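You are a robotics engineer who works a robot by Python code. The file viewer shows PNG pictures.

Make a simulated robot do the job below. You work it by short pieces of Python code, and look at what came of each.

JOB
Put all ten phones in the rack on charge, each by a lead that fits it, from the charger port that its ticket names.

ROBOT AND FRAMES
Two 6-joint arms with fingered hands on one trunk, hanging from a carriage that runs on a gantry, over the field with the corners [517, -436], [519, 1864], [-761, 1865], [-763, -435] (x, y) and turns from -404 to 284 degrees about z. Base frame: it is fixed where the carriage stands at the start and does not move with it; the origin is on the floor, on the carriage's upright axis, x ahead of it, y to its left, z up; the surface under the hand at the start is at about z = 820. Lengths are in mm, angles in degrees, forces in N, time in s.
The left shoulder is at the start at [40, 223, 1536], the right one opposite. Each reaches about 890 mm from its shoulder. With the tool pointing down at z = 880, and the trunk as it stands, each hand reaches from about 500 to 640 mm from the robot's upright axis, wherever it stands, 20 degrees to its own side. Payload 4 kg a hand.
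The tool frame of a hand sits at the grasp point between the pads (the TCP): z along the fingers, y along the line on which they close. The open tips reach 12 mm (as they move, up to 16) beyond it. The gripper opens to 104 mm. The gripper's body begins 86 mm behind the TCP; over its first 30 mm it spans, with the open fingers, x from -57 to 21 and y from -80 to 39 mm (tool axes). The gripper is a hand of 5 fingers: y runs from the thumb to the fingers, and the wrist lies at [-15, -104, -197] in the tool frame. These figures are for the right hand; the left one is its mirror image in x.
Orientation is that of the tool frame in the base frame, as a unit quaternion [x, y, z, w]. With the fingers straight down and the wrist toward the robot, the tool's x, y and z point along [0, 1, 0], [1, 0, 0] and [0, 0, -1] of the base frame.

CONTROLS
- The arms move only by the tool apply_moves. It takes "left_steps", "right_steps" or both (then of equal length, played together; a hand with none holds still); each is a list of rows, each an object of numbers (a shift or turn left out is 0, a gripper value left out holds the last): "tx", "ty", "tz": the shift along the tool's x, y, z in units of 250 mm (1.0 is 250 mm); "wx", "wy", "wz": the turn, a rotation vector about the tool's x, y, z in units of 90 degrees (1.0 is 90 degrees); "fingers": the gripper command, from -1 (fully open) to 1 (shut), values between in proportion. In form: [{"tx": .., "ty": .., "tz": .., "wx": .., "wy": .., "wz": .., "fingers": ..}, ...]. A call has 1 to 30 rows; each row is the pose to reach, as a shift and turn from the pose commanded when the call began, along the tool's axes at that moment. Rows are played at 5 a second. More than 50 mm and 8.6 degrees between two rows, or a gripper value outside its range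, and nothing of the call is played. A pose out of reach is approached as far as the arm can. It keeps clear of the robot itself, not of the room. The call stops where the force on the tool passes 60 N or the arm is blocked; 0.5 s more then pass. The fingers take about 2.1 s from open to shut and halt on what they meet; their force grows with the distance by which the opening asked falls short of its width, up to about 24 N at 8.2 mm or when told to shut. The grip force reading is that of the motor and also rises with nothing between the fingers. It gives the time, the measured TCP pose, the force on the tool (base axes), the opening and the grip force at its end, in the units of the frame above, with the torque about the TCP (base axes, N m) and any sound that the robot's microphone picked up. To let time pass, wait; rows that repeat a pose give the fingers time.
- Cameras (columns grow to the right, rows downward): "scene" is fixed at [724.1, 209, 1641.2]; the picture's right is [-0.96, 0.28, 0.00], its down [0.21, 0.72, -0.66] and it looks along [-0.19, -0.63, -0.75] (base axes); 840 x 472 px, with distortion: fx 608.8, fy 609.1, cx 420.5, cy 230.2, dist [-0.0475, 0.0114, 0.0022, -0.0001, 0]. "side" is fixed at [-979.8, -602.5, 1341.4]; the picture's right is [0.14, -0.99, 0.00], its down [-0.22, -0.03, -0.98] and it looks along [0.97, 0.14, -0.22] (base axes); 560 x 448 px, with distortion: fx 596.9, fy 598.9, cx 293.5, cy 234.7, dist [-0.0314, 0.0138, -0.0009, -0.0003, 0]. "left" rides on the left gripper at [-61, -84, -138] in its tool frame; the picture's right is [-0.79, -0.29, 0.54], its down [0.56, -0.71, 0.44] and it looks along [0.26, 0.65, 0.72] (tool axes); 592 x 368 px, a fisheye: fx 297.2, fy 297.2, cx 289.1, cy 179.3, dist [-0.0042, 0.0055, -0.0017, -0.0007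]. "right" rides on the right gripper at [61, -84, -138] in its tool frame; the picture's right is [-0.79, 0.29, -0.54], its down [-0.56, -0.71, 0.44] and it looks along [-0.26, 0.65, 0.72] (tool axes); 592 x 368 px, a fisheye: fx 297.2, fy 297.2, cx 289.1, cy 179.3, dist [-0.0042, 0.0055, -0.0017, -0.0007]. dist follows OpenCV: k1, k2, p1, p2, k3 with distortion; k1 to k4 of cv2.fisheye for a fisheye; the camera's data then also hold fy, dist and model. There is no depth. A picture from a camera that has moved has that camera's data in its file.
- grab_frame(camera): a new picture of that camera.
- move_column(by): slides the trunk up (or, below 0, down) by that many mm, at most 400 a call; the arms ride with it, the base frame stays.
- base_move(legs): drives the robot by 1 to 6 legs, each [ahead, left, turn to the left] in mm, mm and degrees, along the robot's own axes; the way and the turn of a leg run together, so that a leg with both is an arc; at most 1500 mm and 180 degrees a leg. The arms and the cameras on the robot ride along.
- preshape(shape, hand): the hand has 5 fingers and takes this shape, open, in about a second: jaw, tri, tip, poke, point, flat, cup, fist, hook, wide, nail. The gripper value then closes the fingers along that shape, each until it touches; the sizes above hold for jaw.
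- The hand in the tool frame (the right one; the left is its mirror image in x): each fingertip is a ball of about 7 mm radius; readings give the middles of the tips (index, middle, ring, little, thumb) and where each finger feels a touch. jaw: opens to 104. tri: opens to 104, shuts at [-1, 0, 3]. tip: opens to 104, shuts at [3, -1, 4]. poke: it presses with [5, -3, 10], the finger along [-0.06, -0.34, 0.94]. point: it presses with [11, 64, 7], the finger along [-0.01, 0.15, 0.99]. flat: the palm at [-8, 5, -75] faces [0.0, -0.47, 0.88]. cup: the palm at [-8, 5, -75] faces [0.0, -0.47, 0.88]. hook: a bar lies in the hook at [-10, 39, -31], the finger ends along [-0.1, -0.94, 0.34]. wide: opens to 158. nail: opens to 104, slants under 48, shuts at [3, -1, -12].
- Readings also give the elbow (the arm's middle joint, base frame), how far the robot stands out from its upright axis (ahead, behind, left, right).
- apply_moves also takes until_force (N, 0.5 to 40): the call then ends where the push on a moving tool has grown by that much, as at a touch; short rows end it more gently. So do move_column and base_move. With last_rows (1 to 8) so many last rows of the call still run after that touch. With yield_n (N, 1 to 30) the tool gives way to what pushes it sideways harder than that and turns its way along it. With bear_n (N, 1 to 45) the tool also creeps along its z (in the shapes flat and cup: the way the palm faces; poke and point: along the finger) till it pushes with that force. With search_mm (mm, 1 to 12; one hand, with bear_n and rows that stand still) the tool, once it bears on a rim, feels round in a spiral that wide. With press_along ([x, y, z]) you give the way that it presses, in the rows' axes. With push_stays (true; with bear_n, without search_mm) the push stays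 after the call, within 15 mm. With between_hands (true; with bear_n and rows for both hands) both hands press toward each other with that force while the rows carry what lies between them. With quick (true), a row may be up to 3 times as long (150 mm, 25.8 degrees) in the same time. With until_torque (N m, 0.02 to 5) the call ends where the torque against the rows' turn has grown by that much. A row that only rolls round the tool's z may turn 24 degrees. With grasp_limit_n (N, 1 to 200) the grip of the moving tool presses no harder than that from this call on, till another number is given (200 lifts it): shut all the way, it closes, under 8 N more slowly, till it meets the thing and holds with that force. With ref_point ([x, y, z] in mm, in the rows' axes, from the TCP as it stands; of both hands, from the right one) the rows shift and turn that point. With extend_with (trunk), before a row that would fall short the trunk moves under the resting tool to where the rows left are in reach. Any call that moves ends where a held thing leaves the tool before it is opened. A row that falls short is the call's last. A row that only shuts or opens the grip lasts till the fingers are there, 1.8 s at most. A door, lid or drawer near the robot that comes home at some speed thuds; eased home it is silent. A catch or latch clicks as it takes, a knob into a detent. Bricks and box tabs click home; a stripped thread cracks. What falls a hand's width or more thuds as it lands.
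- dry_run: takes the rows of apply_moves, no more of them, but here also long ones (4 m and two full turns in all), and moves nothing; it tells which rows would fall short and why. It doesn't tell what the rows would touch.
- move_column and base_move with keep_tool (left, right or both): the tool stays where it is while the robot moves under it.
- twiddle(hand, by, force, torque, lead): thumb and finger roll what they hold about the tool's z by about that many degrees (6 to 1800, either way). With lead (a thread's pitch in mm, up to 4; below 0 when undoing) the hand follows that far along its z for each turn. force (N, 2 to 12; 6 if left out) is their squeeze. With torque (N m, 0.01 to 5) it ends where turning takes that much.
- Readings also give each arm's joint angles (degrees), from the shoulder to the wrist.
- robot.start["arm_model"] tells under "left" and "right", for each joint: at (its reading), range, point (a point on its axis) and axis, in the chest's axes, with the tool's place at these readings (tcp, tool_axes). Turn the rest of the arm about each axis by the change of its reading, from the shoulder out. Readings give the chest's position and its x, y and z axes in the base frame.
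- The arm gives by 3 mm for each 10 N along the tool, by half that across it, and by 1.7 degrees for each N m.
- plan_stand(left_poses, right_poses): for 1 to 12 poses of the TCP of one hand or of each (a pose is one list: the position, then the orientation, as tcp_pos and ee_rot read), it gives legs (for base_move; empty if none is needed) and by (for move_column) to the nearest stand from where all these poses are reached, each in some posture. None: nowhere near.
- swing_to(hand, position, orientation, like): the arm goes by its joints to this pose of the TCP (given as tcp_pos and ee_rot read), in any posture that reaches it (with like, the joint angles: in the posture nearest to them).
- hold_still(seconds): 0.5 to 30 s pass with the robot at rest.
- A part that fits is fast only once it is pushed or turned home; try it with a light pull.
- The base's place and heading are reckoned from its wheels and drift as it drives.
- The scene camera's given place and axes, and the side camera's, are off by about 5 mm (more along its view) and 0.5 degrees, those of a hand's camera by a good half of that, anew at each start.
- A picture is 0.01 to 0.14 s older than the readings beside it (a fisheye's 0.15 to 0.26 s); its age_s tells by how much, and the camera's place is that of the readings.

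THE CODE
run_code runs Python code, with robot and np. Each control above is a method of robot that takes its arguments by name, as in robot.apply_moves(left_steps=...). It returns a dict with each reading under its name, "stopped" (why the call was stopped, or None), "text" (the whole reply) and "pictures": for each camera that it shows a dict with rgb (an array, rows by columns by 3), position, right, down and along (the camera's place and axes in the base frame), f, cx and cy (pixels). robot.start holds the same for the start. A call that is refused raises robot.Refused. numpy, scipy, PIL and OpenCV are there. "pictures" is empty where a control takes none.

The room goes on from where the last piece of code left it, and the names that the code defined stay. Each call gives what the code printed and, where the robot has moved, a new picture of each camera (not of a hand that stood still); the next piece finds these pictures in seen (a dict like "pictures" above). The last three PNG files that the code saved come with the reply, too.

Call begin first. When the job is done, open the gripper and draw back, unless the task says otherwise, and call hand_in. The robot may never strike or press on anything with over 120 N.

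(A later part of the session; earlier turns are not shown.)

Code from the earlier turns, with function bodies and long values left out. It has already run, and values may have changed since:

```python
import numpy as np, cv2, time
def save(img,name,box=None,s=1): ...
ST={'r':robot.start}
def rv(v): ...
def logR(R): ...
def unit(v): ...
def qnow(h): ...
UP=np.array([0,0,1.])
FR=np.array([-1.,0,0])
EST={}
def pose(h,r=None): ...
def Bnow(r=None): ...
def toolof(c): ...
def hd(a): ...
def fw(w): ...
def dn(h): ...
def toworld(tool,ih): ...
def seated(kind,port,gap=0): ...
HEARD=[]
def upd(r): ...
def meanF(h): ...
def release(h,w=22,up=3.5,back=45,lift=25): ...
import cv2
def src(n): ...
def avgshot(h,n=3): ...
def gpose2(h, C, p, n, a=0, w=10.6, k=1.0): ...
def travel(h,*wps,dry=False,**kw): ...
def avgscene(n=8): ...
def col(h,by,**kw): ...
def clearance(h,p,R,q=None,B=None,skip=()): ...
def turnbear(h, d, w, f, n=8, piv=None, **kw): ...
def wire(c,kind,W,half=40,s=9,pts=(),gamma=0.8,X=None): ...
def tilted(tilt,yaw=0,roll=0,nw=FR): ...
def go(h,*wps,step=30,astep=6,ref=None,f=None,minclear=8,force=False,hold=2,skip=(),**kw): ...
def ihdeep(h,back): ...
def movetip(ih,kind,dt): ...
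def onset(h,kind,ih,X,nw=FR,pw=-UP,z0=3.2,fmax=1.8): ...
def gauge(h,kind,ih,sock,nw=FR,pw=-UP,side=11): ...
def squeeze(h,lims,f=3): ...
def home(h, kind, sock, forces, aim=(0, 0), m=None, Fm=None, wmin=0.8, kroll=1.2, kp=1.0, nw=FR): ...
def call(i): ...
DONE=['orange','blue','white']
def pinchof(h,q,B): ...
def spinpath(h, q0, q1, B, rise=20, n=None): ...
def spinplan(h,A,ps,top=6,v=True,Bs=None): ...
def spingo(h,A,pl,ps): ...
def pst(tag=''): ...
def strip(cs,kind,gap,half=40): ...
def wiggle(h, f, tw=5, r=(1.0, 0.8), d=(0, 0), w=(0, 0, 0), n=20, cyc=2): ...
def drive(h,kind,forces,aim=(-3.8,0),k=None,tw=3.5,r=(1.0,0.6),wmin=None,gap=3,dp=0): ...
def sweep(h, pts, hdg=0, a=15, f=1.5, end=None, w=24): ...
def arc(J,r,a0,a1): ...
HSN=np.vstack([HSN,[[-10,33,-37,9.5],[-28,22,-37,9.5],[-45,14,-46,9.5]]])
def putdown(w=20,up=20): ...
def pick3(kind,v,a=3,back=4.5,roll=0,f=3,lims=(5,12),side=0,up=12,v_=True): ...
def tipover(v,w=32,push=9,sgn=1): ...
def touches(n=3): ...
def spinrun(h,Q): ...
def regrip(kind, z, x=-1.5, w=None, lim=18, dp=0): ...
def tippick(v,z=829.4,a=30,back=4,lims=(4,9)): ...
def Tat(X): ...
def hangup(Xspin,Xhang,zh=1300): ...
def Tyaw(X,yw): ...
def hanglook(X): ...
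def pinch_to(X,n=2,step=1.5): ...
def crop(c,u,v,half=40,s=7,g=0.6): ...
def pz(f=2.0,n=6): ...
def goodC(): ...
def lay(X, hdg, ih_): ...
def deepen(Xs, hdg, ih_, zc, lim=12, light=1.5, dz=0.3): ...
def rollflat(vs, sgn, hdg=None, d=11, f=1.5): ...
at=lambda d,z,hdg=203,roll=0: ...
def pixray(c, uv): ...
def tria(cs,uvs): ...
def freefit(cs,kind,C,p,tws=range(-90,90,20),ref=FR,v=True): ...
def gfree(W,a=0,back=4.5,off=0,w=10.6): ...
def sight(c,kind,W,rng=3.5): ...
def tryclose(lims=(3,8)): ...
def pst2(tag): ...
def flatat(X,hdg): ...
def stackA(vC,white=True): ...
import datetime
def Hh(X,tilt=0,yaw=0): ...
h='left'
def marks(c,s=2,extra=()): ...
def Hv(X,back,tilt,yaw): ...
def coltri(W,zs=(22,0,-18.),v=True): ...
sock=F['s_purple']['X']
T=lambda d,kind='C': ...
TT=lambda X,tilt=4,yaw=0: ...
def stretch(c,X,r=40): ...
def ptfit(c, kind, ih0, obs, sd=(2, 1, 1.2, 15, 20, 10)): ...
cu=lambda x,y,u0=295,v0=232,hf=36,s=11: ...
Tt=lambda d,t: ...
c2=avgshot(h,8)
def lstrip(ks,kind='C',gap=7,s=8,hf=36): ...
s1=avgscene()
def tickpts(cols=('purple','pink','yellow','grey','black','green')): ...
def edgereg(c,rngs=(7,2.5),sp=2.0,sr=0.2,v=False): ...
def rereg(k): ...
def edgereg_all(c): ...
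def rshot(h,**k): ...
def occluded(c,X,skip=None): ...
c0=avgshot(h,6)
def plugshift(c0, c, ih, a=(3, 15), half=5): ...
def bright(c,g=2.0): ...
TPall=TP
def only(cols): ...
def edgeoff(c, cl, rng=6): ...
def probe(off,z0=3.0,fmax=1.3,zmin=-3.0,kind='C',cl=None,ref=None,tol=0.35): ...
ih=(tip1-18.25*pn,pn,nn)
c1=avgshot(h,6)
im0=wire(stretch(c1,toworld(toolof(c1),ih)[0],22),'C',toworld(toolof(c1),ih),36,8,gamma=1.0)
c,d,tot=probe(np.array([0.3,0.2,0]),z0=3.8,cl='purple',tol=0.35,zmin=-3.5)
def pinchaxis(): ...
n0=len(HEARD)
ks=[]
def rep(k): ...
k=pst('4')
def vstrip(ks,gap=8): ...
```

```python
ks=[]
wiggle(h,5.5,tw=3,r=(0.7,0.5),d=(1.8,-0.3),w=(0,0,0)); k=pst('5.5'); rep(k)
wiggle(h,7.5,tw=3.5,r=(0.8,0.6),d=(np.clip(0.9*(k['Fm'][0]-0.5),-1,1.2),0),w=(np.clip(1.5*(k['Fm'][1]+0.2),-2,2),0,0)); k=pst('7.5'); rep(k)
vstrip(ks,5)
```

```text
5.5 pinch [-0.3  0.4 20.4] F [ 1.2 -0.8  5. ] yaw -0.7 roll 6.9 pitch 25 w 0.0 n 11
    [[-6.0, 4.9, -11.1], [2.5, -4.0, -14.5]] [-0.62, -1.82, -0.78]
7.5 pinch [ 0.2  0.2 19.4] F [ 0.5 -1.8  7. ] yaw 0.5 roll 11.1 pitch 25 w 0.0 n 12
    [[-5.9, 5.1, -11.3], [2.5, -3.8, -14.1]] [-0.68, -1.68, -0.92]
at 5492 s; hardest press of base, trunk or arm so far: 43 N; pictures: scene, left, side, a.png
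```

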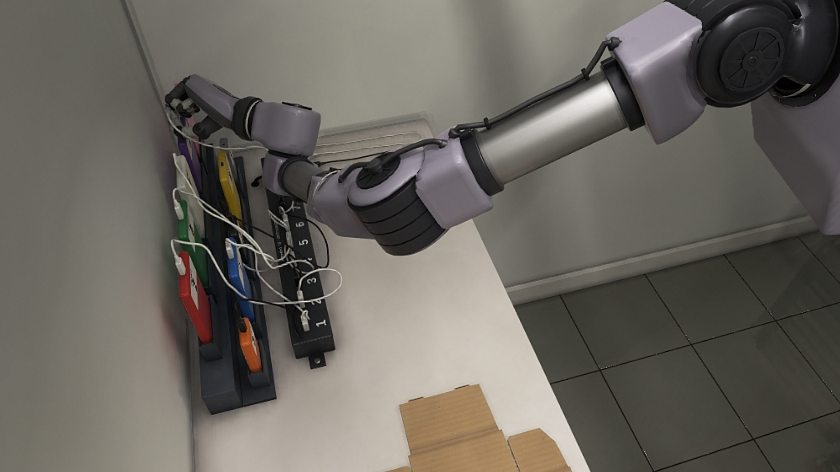

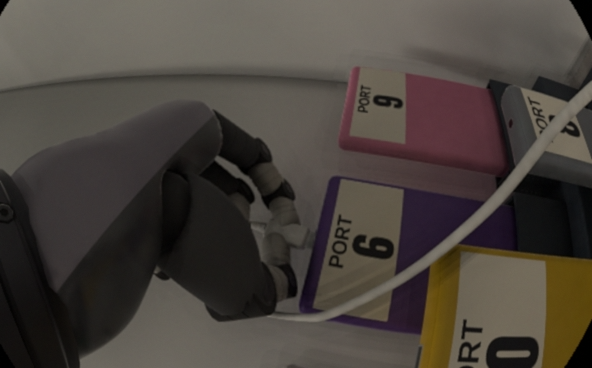

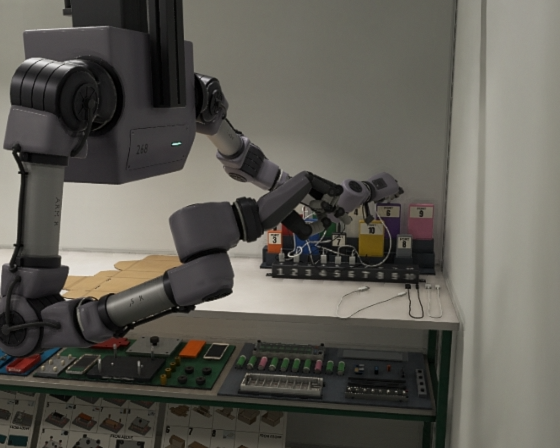

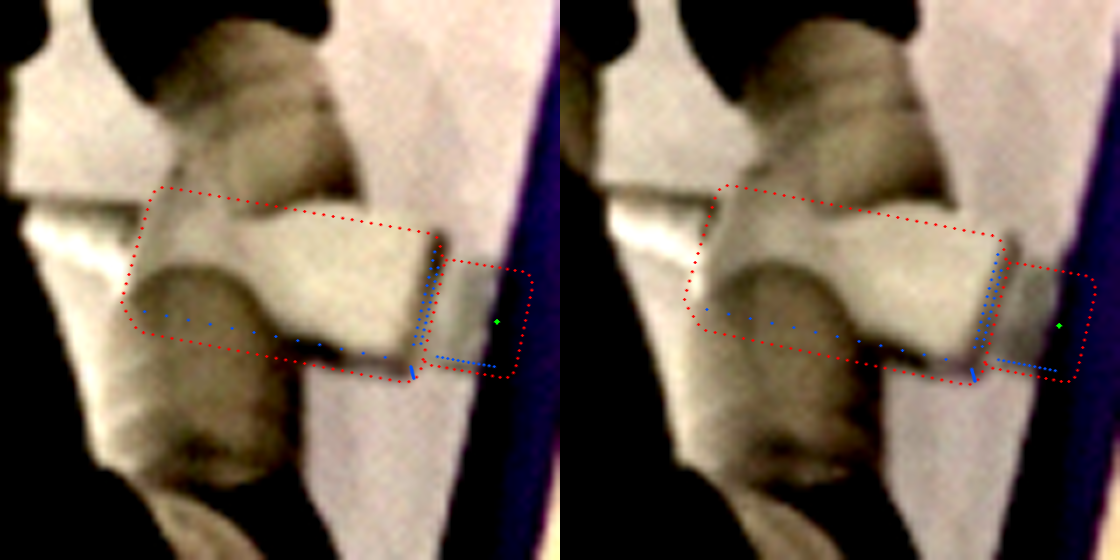

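```python
p_,R_=pose(h); print(clearance(h,p_,R_),clearance(h,p_-[0,0,4],R_)); ks=[]
squeeze(h,(14,17),6); k=pst('sq'); rep(k)
for f_ in (10,12.5):
    wiggle(h,f_,tw=2.5,r=(0.7,0.5),d=(np.clip(0.6*(k['Fm'][0]-0.5)-0.2*(f_-k['Fm'][2]),-1,1.0),np.clip(0.8*(1.0-k['m'][1]),-1,1)),w=(np.clip(1.0*(k['Fm'][1]+0.6),-2,2),2,0),n=14); k=pst(str(f_)); rep(k)
    if len(HEARD)>n0 or k['Fm'][2]<f_-4: break
print(HEARD[n0:]); vstrip(ks,1)
```

```text
(-0.4, 'purple', 10) (-2.9, 'purple', 10)
sq pinch [-0.7  0.5 19. ] F [ 0.5 -2.1  6.4] yaw 0.1 roll 8.9 pitch 25 w 0.0 n 12
    [[-6.1, 5.3, -12.3], [2.6, -2.7, -14.6]] [-0.8, -1.61, -1.08]
10 pinch [-1.3 -0.8 17.2] F [ 0.4 -4.5  9.4] yaw 0.2 roll 15.6 pitch 27 w 0.0 n 13
    [[-6.1, 4.9, -12.1], [4.4, -2.6, -15.5]] [-0.85, -1.1, -1.61]
12.5 pinch [-1.7 -1.7 13.8] F [ 0.1 -2.9 13.6] yaw -8.2 roll 23.7 pitch 28 w 0.0 n 15
    [[-5.3, 6.6, -12.4], [3.8, 0.2, -16.4]] [-0.7, -1.12, -0.92]
[]
at 5504 s; hardest press of base, trunk or arm so far: 43 N; pictures: scene, left, side, a.png
```

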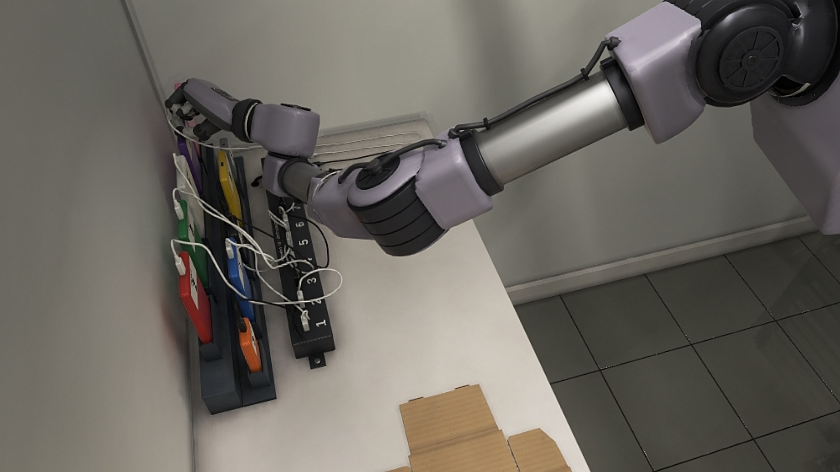

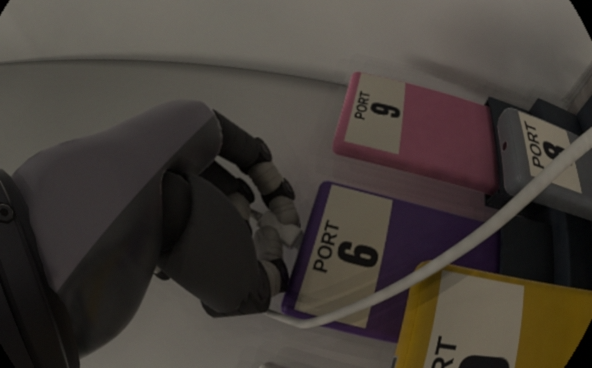

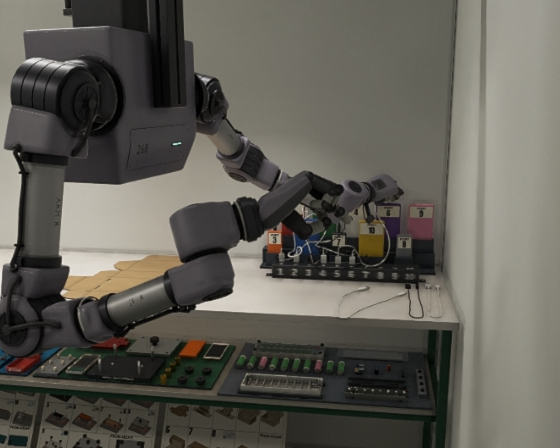

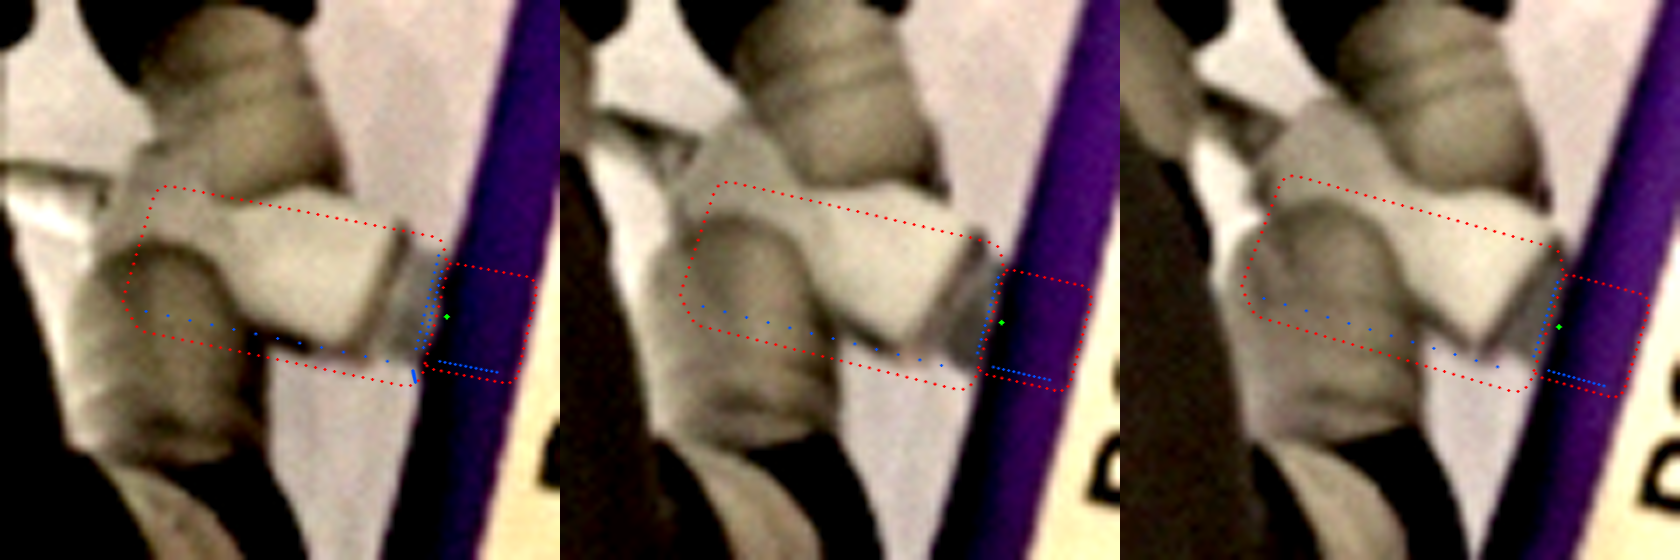

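```python
ks=[]; upd(robot.apply_moves(**{h+'_steps':[{'fingers':1.0}]*4},grasp_limit_n=9,bear_n=4,press_along=dn(h))); EST[h]=None; k=pst('ease'); rep(k)
turnbear(h,(0.5,3.0),(0,0,0),3.5,n=10); k=pst('straight'); rep(k); vstrip(ks,3)
print(src('toppush')); print(src('rootgo')); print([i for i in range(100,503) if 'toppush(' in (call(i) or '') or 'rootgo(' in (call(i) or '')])
```

```text
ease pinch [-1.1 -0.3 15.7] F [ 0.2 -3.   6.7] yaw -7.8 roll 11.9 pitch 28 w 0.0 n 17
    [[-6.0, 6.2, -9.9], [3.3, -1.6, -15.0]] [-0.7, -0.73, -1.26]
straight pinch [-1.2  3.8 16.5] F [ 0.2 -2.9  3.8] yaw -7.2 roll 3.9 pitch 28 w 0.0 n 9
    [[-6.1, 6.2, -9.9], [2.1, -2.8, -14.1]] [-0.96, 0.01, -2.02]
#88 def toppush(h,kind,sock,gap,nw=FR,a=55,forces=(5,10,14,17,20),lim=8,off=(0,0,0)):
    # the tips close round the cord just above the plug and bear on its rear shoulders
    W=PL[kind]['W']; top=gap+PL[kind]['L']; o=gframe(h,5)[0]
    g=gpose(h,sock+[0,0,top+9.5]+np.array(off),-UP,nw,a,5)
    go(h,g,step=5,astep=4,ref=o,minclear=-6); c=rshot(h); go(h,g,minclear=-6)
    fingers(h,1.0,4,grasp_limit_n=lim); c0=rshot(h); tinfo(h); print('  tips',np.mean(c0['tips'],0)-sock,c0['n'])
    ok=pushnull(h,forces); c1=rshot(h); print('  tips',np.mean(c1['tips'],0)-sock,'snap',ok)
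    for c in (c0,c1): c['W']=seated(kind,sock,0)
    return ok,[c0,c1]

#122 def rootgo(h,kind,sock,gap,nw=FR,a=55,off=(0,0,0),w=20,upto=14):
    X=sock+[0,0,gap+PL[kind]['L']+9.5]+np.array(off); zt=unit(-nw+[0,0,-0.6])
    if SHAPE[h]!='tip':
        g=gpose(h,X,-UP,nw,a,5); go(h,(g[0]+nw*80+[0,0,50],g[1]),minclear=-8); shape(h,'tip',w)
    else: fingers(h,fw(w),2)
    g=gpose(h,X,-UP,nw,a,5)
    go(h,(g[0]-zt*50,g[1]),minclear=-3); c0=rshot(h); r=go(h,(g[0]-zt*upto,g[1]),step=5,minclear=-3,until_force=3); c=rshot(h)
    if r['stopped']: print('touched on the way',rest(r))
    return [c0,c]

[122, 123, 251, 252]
at 5509 s; hardest press of base, trunk or arm so far: 43 N; pictures: scene, left, side, a.png
```

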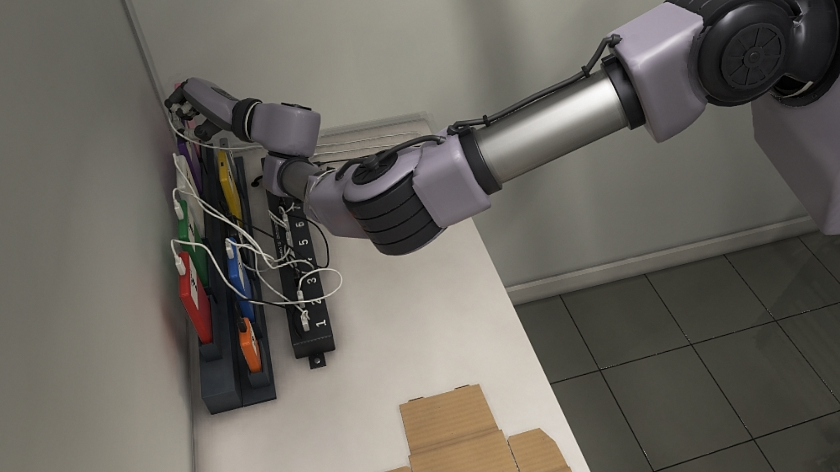

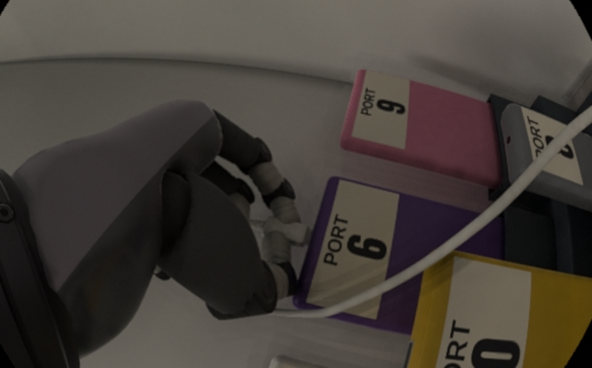

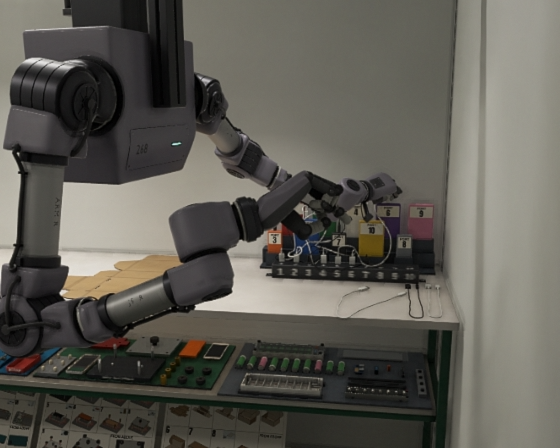

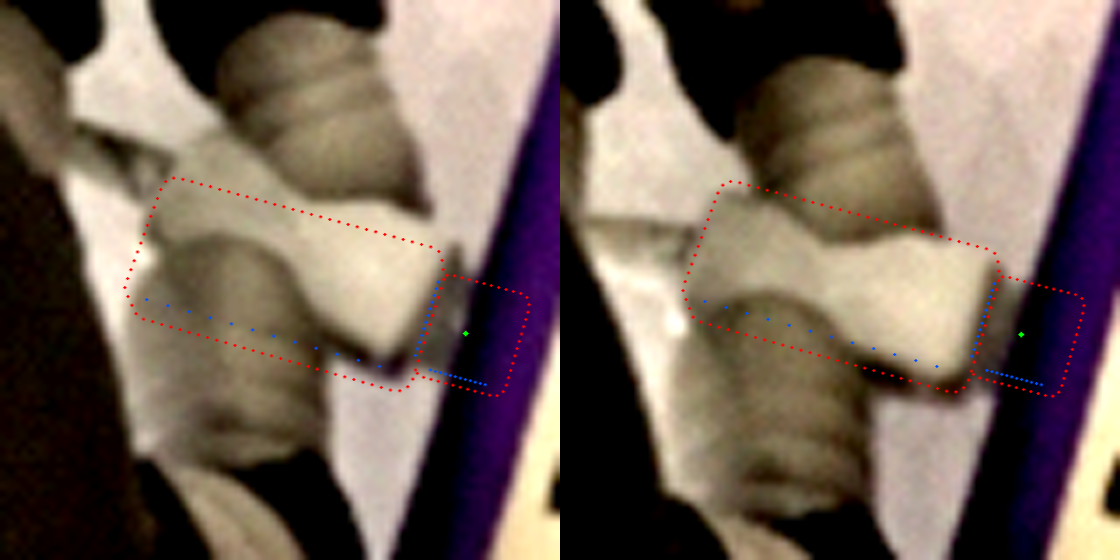

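```python
ks=[]; turnbear(h,(0.3,-1.2),(0,0,0),2.0,n=6); upd(robot.apply_moves(**{h+'_steps':[{'fingers':fw(w_)} for w_ in (8,8,15,15,15)]})); EST[h]=None; k=pst('open'); rep(k)
def cgrip(X,a=30,roll=-3,w=2.5):
    g=gpose2(h,X,-UP,FR,a,w); Q=rv([roll*(1 if h=='left' else -1),0,0]); return X+Q@(g[0]-X),Q@g[1]
for a in (25,30,36):
    g=cgrip(sock+[-1,1.5,18.0],a); print(a,clearance(h,*g),np.round(logR(g[1]@pose(h)[1].T),1))
vstrip(ks,3)
```

```text
open pinch [-1.1  1.8 19.6] F [ 0.8 -1.7 13.6] yaw -8.2 roll -25.8 pitch 28 w 18.4 n 14
    [None, [-3.4, -38.3, -14.6]] [-0.86, -0.61, -2.44]
25 (5.7, 'purple', 10) [13.5 -4.6 -0. ]
30 (6.7, 'purple', 10) [13.5  0.4 -0.9]
36 (7.9, 'purple', 10) [13.4  6.3 -1.9]
at 5514 s; hardest press of base, trunk or arm so far: 43 N; pictures: scene, left, side, a.png
```

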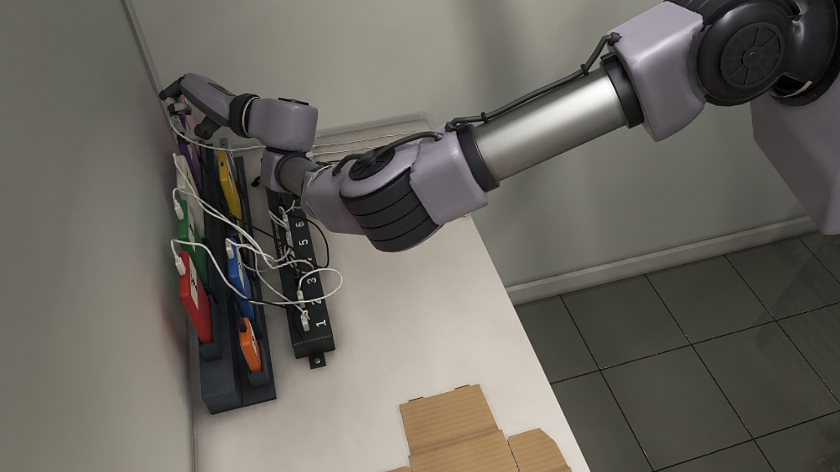

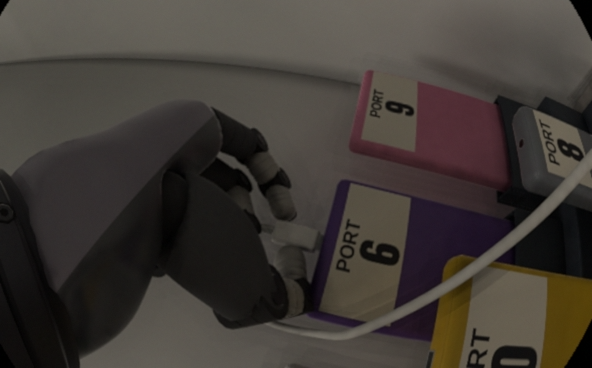

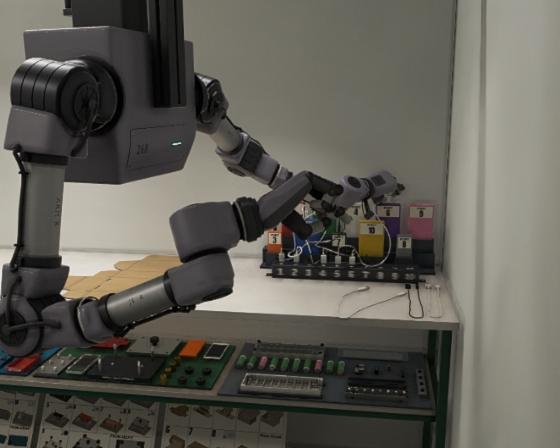

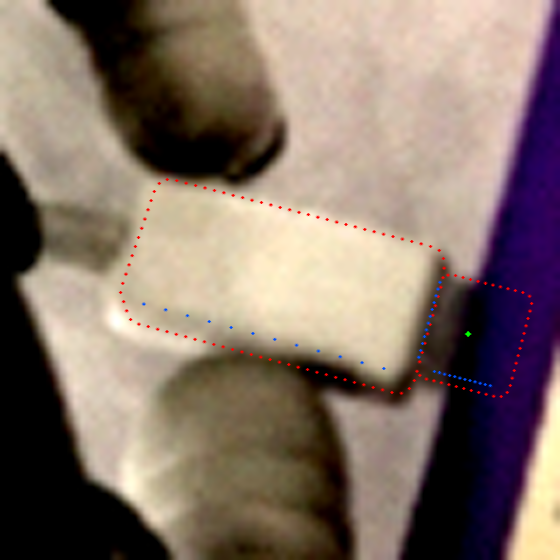

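```python
ks=[]; X=sock+[-0.8,1.3,21.3]; g=cgrip(X,32,-2)
r=go(h,(g[0]+[0,0,2],g[1]),step=3,astep=4,minclear=-14,force=True); print(meanF(h))
for i in range(2):
    c=rshot(h); go(h,g,step=3,astep=3,minclear=-14)
k=pst('open'); rep(k)
for l_ in (5,10): upd(robot.apply_moves(**{h+'_steps':[{'fingers':1.0}]*5},grasp_limit_n=l_)); EST[h]=None
k=pst('shut'); rep(k); vstrip(ks,3)
```

```text
[ 0.34  0.22 -0.26]
open pinch [-1.2  0.4 21.4] F [0.2 0.2 0.3] yaw -2.5 roll -6.7 pitch 32 w 16.0 n 25
    None [-0.25, 0.06, -0.42]
shut pinch [-2.8  1.1 21.7] F [-0.1  0.2 -0.2] yaw -2.4 roll -1.6 pitch 32 w 8.2 n 24
    [[-5.0, 5.0, -12.1], [-2.8, -6.8, -11.2]] [-0.22, -0.28, -0.7]
at 5523 s; hardest press of base, trunk or arm so far: 43 N; pictures: scene, left, side, a.png
```

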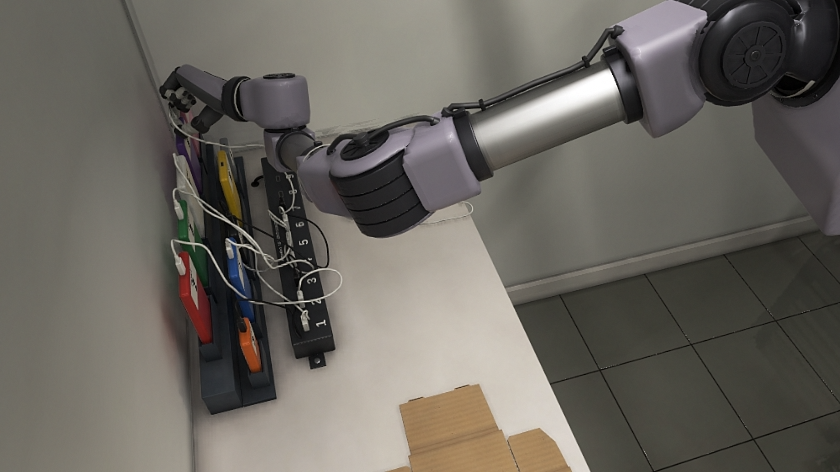

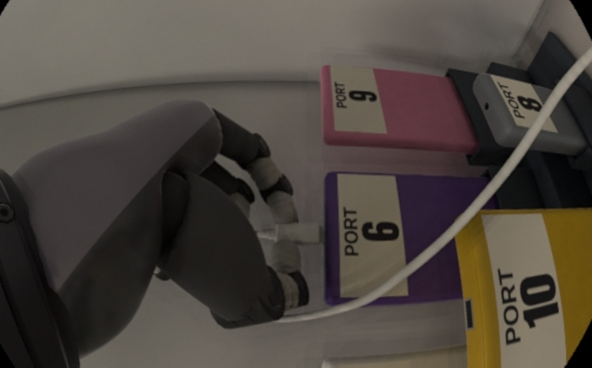

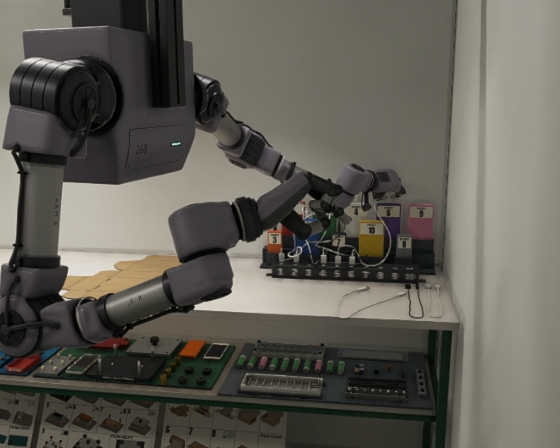

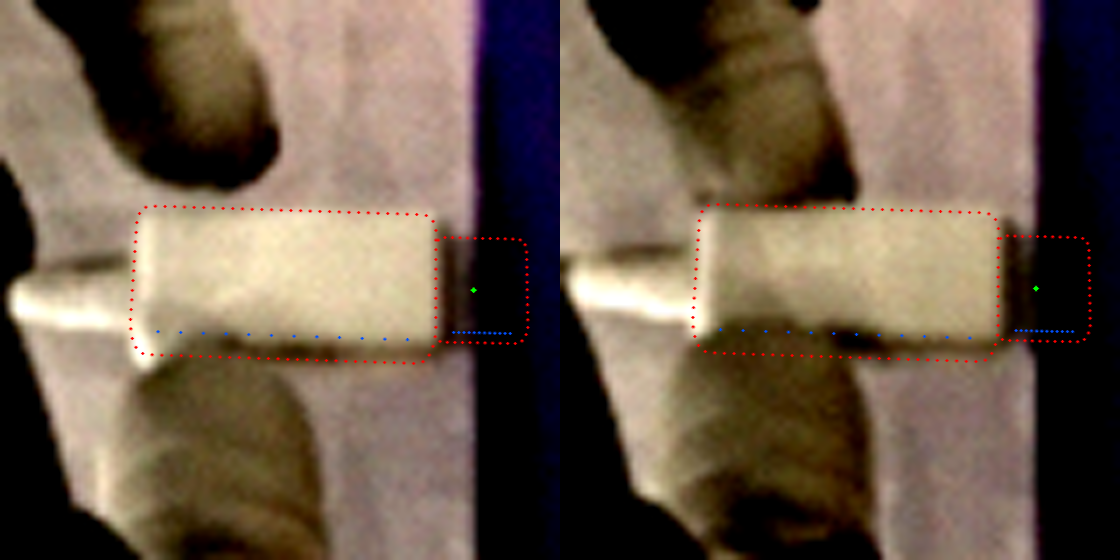

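```python
ks=[]; squeeze(h,(14,17),4); k=pst('sq'); rep(k)
for f_ in (9,12,14.5):
    wiggle(h,f_,tw=2.5,r=(0.6,0.4),d=(np.clip(0.6*(k['Fm'][0]-0.3)-0.15*(f_-k['Fm'][2]),-1,1.0),np.clip(0.8*(1.2-k['m'][1]),-1,1.5)),w=(np.clip(1.0*(k['Fm'][1]+0.4),-2,2),1,0),n=14); k=pst(str(f_)); rep(k)
    if len(HEARD)>n0 or k['Fm'][2]<f_-4 or k['rl']>12: break
print(HEARD[n0:]); vstrip(ks[-3:],1)
```

```text
sq pinch [ 0.2  0.5 20.2] F [ 0.3 -1.3  3.7] yaw 0.3 roll 3.9 pitch 32 w 6.4 n 20
    [[-4.0, 5.3, -12.3], [-1.0, -5.9, -13.5]] [-0.45, 0.83, -1.26]
>> heard: snap t 5530.4
9 pinch [-0.9  0.3 17.5] F [-0.2 -1.3  8.7] yaw -1.0 roll 7.0 pitch 33 w 6.5 n 19
    [[-5.0, 5.1, -11.6], [-0.1, -4.5, -14.0]] [-0.45, 1.26, -1.39]
[(5530.4, 'heard: snap')]
at 5531 s; hardest press of base, trunk or arm so far: 43 N; pictures: scene, left, side, a.png
```

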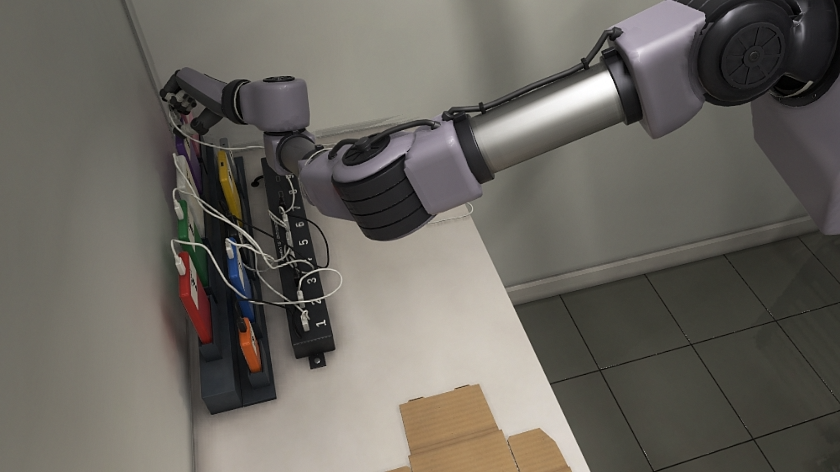

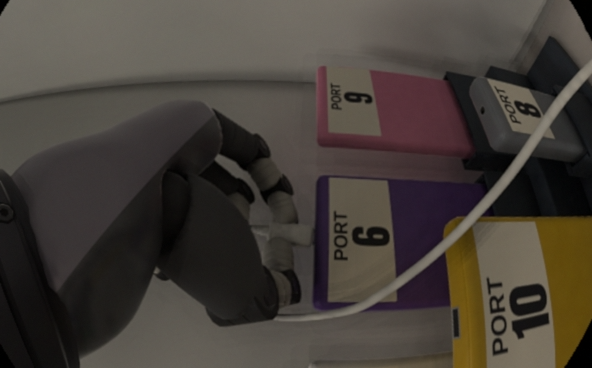

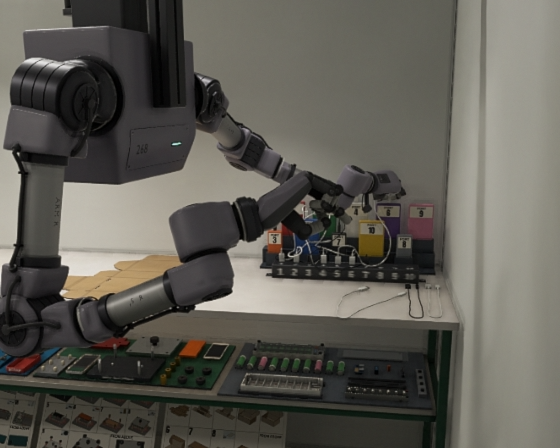

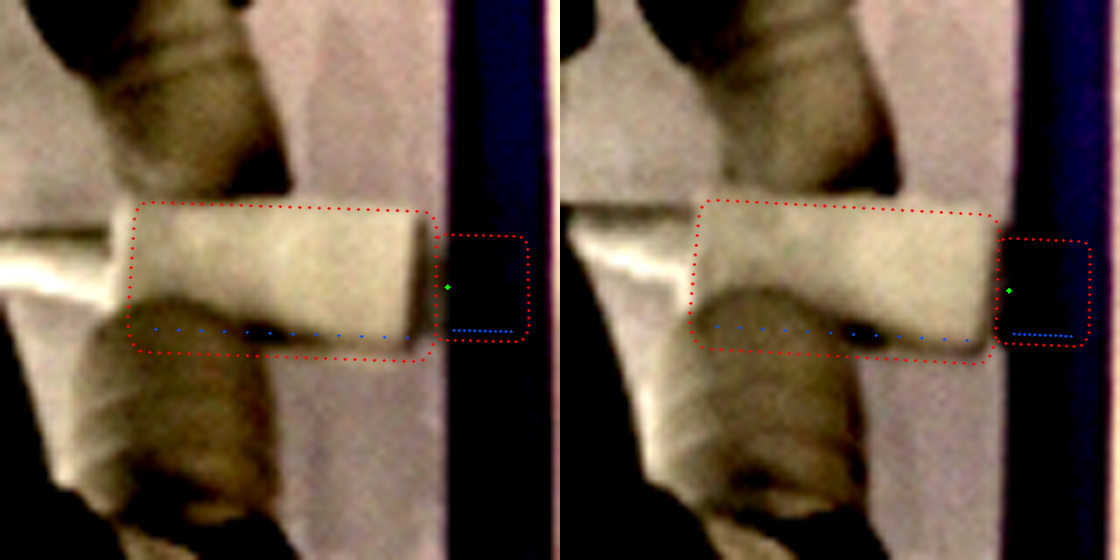

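```python
turnbear(h,(0.5,0.6),(2,0,0),1.5); release(h,w=15,up=1.5,back=45,lift=22); c2=avgshot(h,3); DONE.append('purple'); print(meanF(h))
p_,R_=pose(h); r=go(h,(p_+[-60,0,35],R_),minclear=-3,step=8,until_force=3); print(r['stopped']); p_,R_=pose(h); go(h,(p_+[-70,0,10],R_),minclear=0,step=12); s1=avgscene(); c3=avgshot(h,3); TP=TPall
save(np.hstack([wire(bright(c2,1.6),'C',seated('C',sock,1.0)[1:],40,9,[sock],1.0),cv2.resize(s1['rgb'][90:270,140:400],(1040,720),interpolation=cv2.INTER_CUBIC)]),'a.png'); print(HEARD[-2:],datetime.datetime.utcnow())
```

```text
l w 15.5 g 0.1 F [-0.09, -0.27, 0.01] I [-7.1, 14.5, -12.0] T [0.1, -16.0, -12.9] touch None [] 
Traceback (most recent call last):
  File "code568", line 1, in <module>
    turnbear(h,(0.5,0.6),(2,0,0),1.5); release(h,w=15,up=1.5,back=45,lift=22); c2=avgshot(h,3); DONE.append('purple'); print(meanF(h))
                                       ~~~~~~~^^^^^^^^^^^^^^^^^^^^^^^^^^^^^^^
  File "code93", line 12, in release
    go(h,(p-d*back+[0,0,lift],R),step=8,minclear=-14)
    ~~^^^^^^^^^^^^^^^^^^^^^^^^^^^^^^^^^^^^^^^^^^^^^^^
  File "code295", line 14, in go
    if short or (not r['stopped'] and (e>15 or ea>4)): EST[h]=None; raise RuntimeError('fell short by %.1f %.1f %s'%(e,ea,short))
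                                                                    ^^^^^^^^^^^^^^^^^^^^^^^^^^^^^^^^^^^^^^^^^^^^^^^^^^^^^^^^^^^^^
RuntimeError: fell short by 8.5 0.2 ["left hand out of reach, approached as far as the arm can: row 4 (row 4: the arm can't take that pose from this posture; short by 7.0 mm and 0.0 degrees)"]
at 5538 s; hardest press of base, trunk or arm so far: 43 N; pictures: scene, left, side
```

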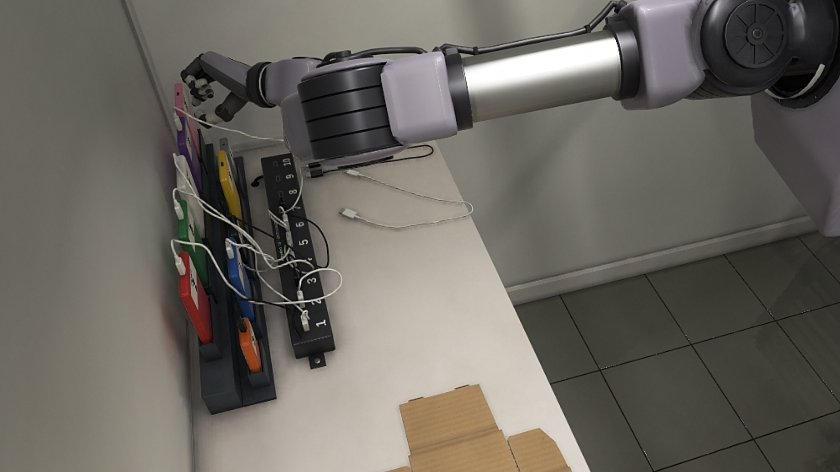

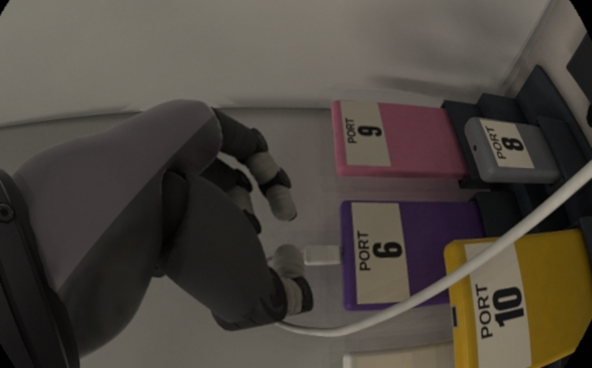

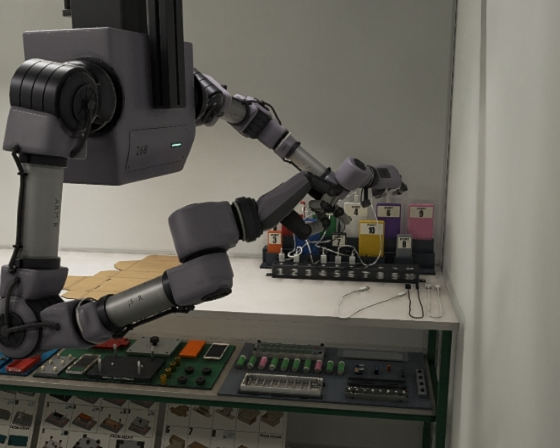

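```python
print(np.round(qnow(h)),Bnow()); DONE.append('purple'); TP=TPall; upd(robot.move_column(by=120.0,keep_tool=h)); EST[h]=None; print(np.round(qnow(h)))
c2=avgshot(h,3); p_,R_=pose(h); travel(h,(p_+[-50,0,35],R_),(p_+[-130,0,45],R_),minclear=-3,step=10); s1=avgscene(); c3=avgshot(h,3)
save(np.hstack([wire(bright(c2,1.6),'C',seated('C',sock,1.0)[1:],40,9,[sock],1.0),cv2.resize(s1['rgb'][90:270,140:400],(1040,720),interpolation=cv2.INTER_CUBIC)]),'a.png'); print(HEARD[-2:])
```

```text
[-39.  82.   0.  81. -14. -53.  75.] [  99.32 -116.67 1343.5  -100.07]
[-65. 101.   0.  78.  -8. -55. 104.]
  stand [ 200. -120. 1340. -100.] poses 4 score 17 [-49 110 122   9 -94  90]
[(4939.9, 'heard: snap'), (5530.4, 'heard: snap')]
at 5550 s; hardest press of base, trunk or arm so far: 43 N; pictures: scene, right, left, side, a.png
```

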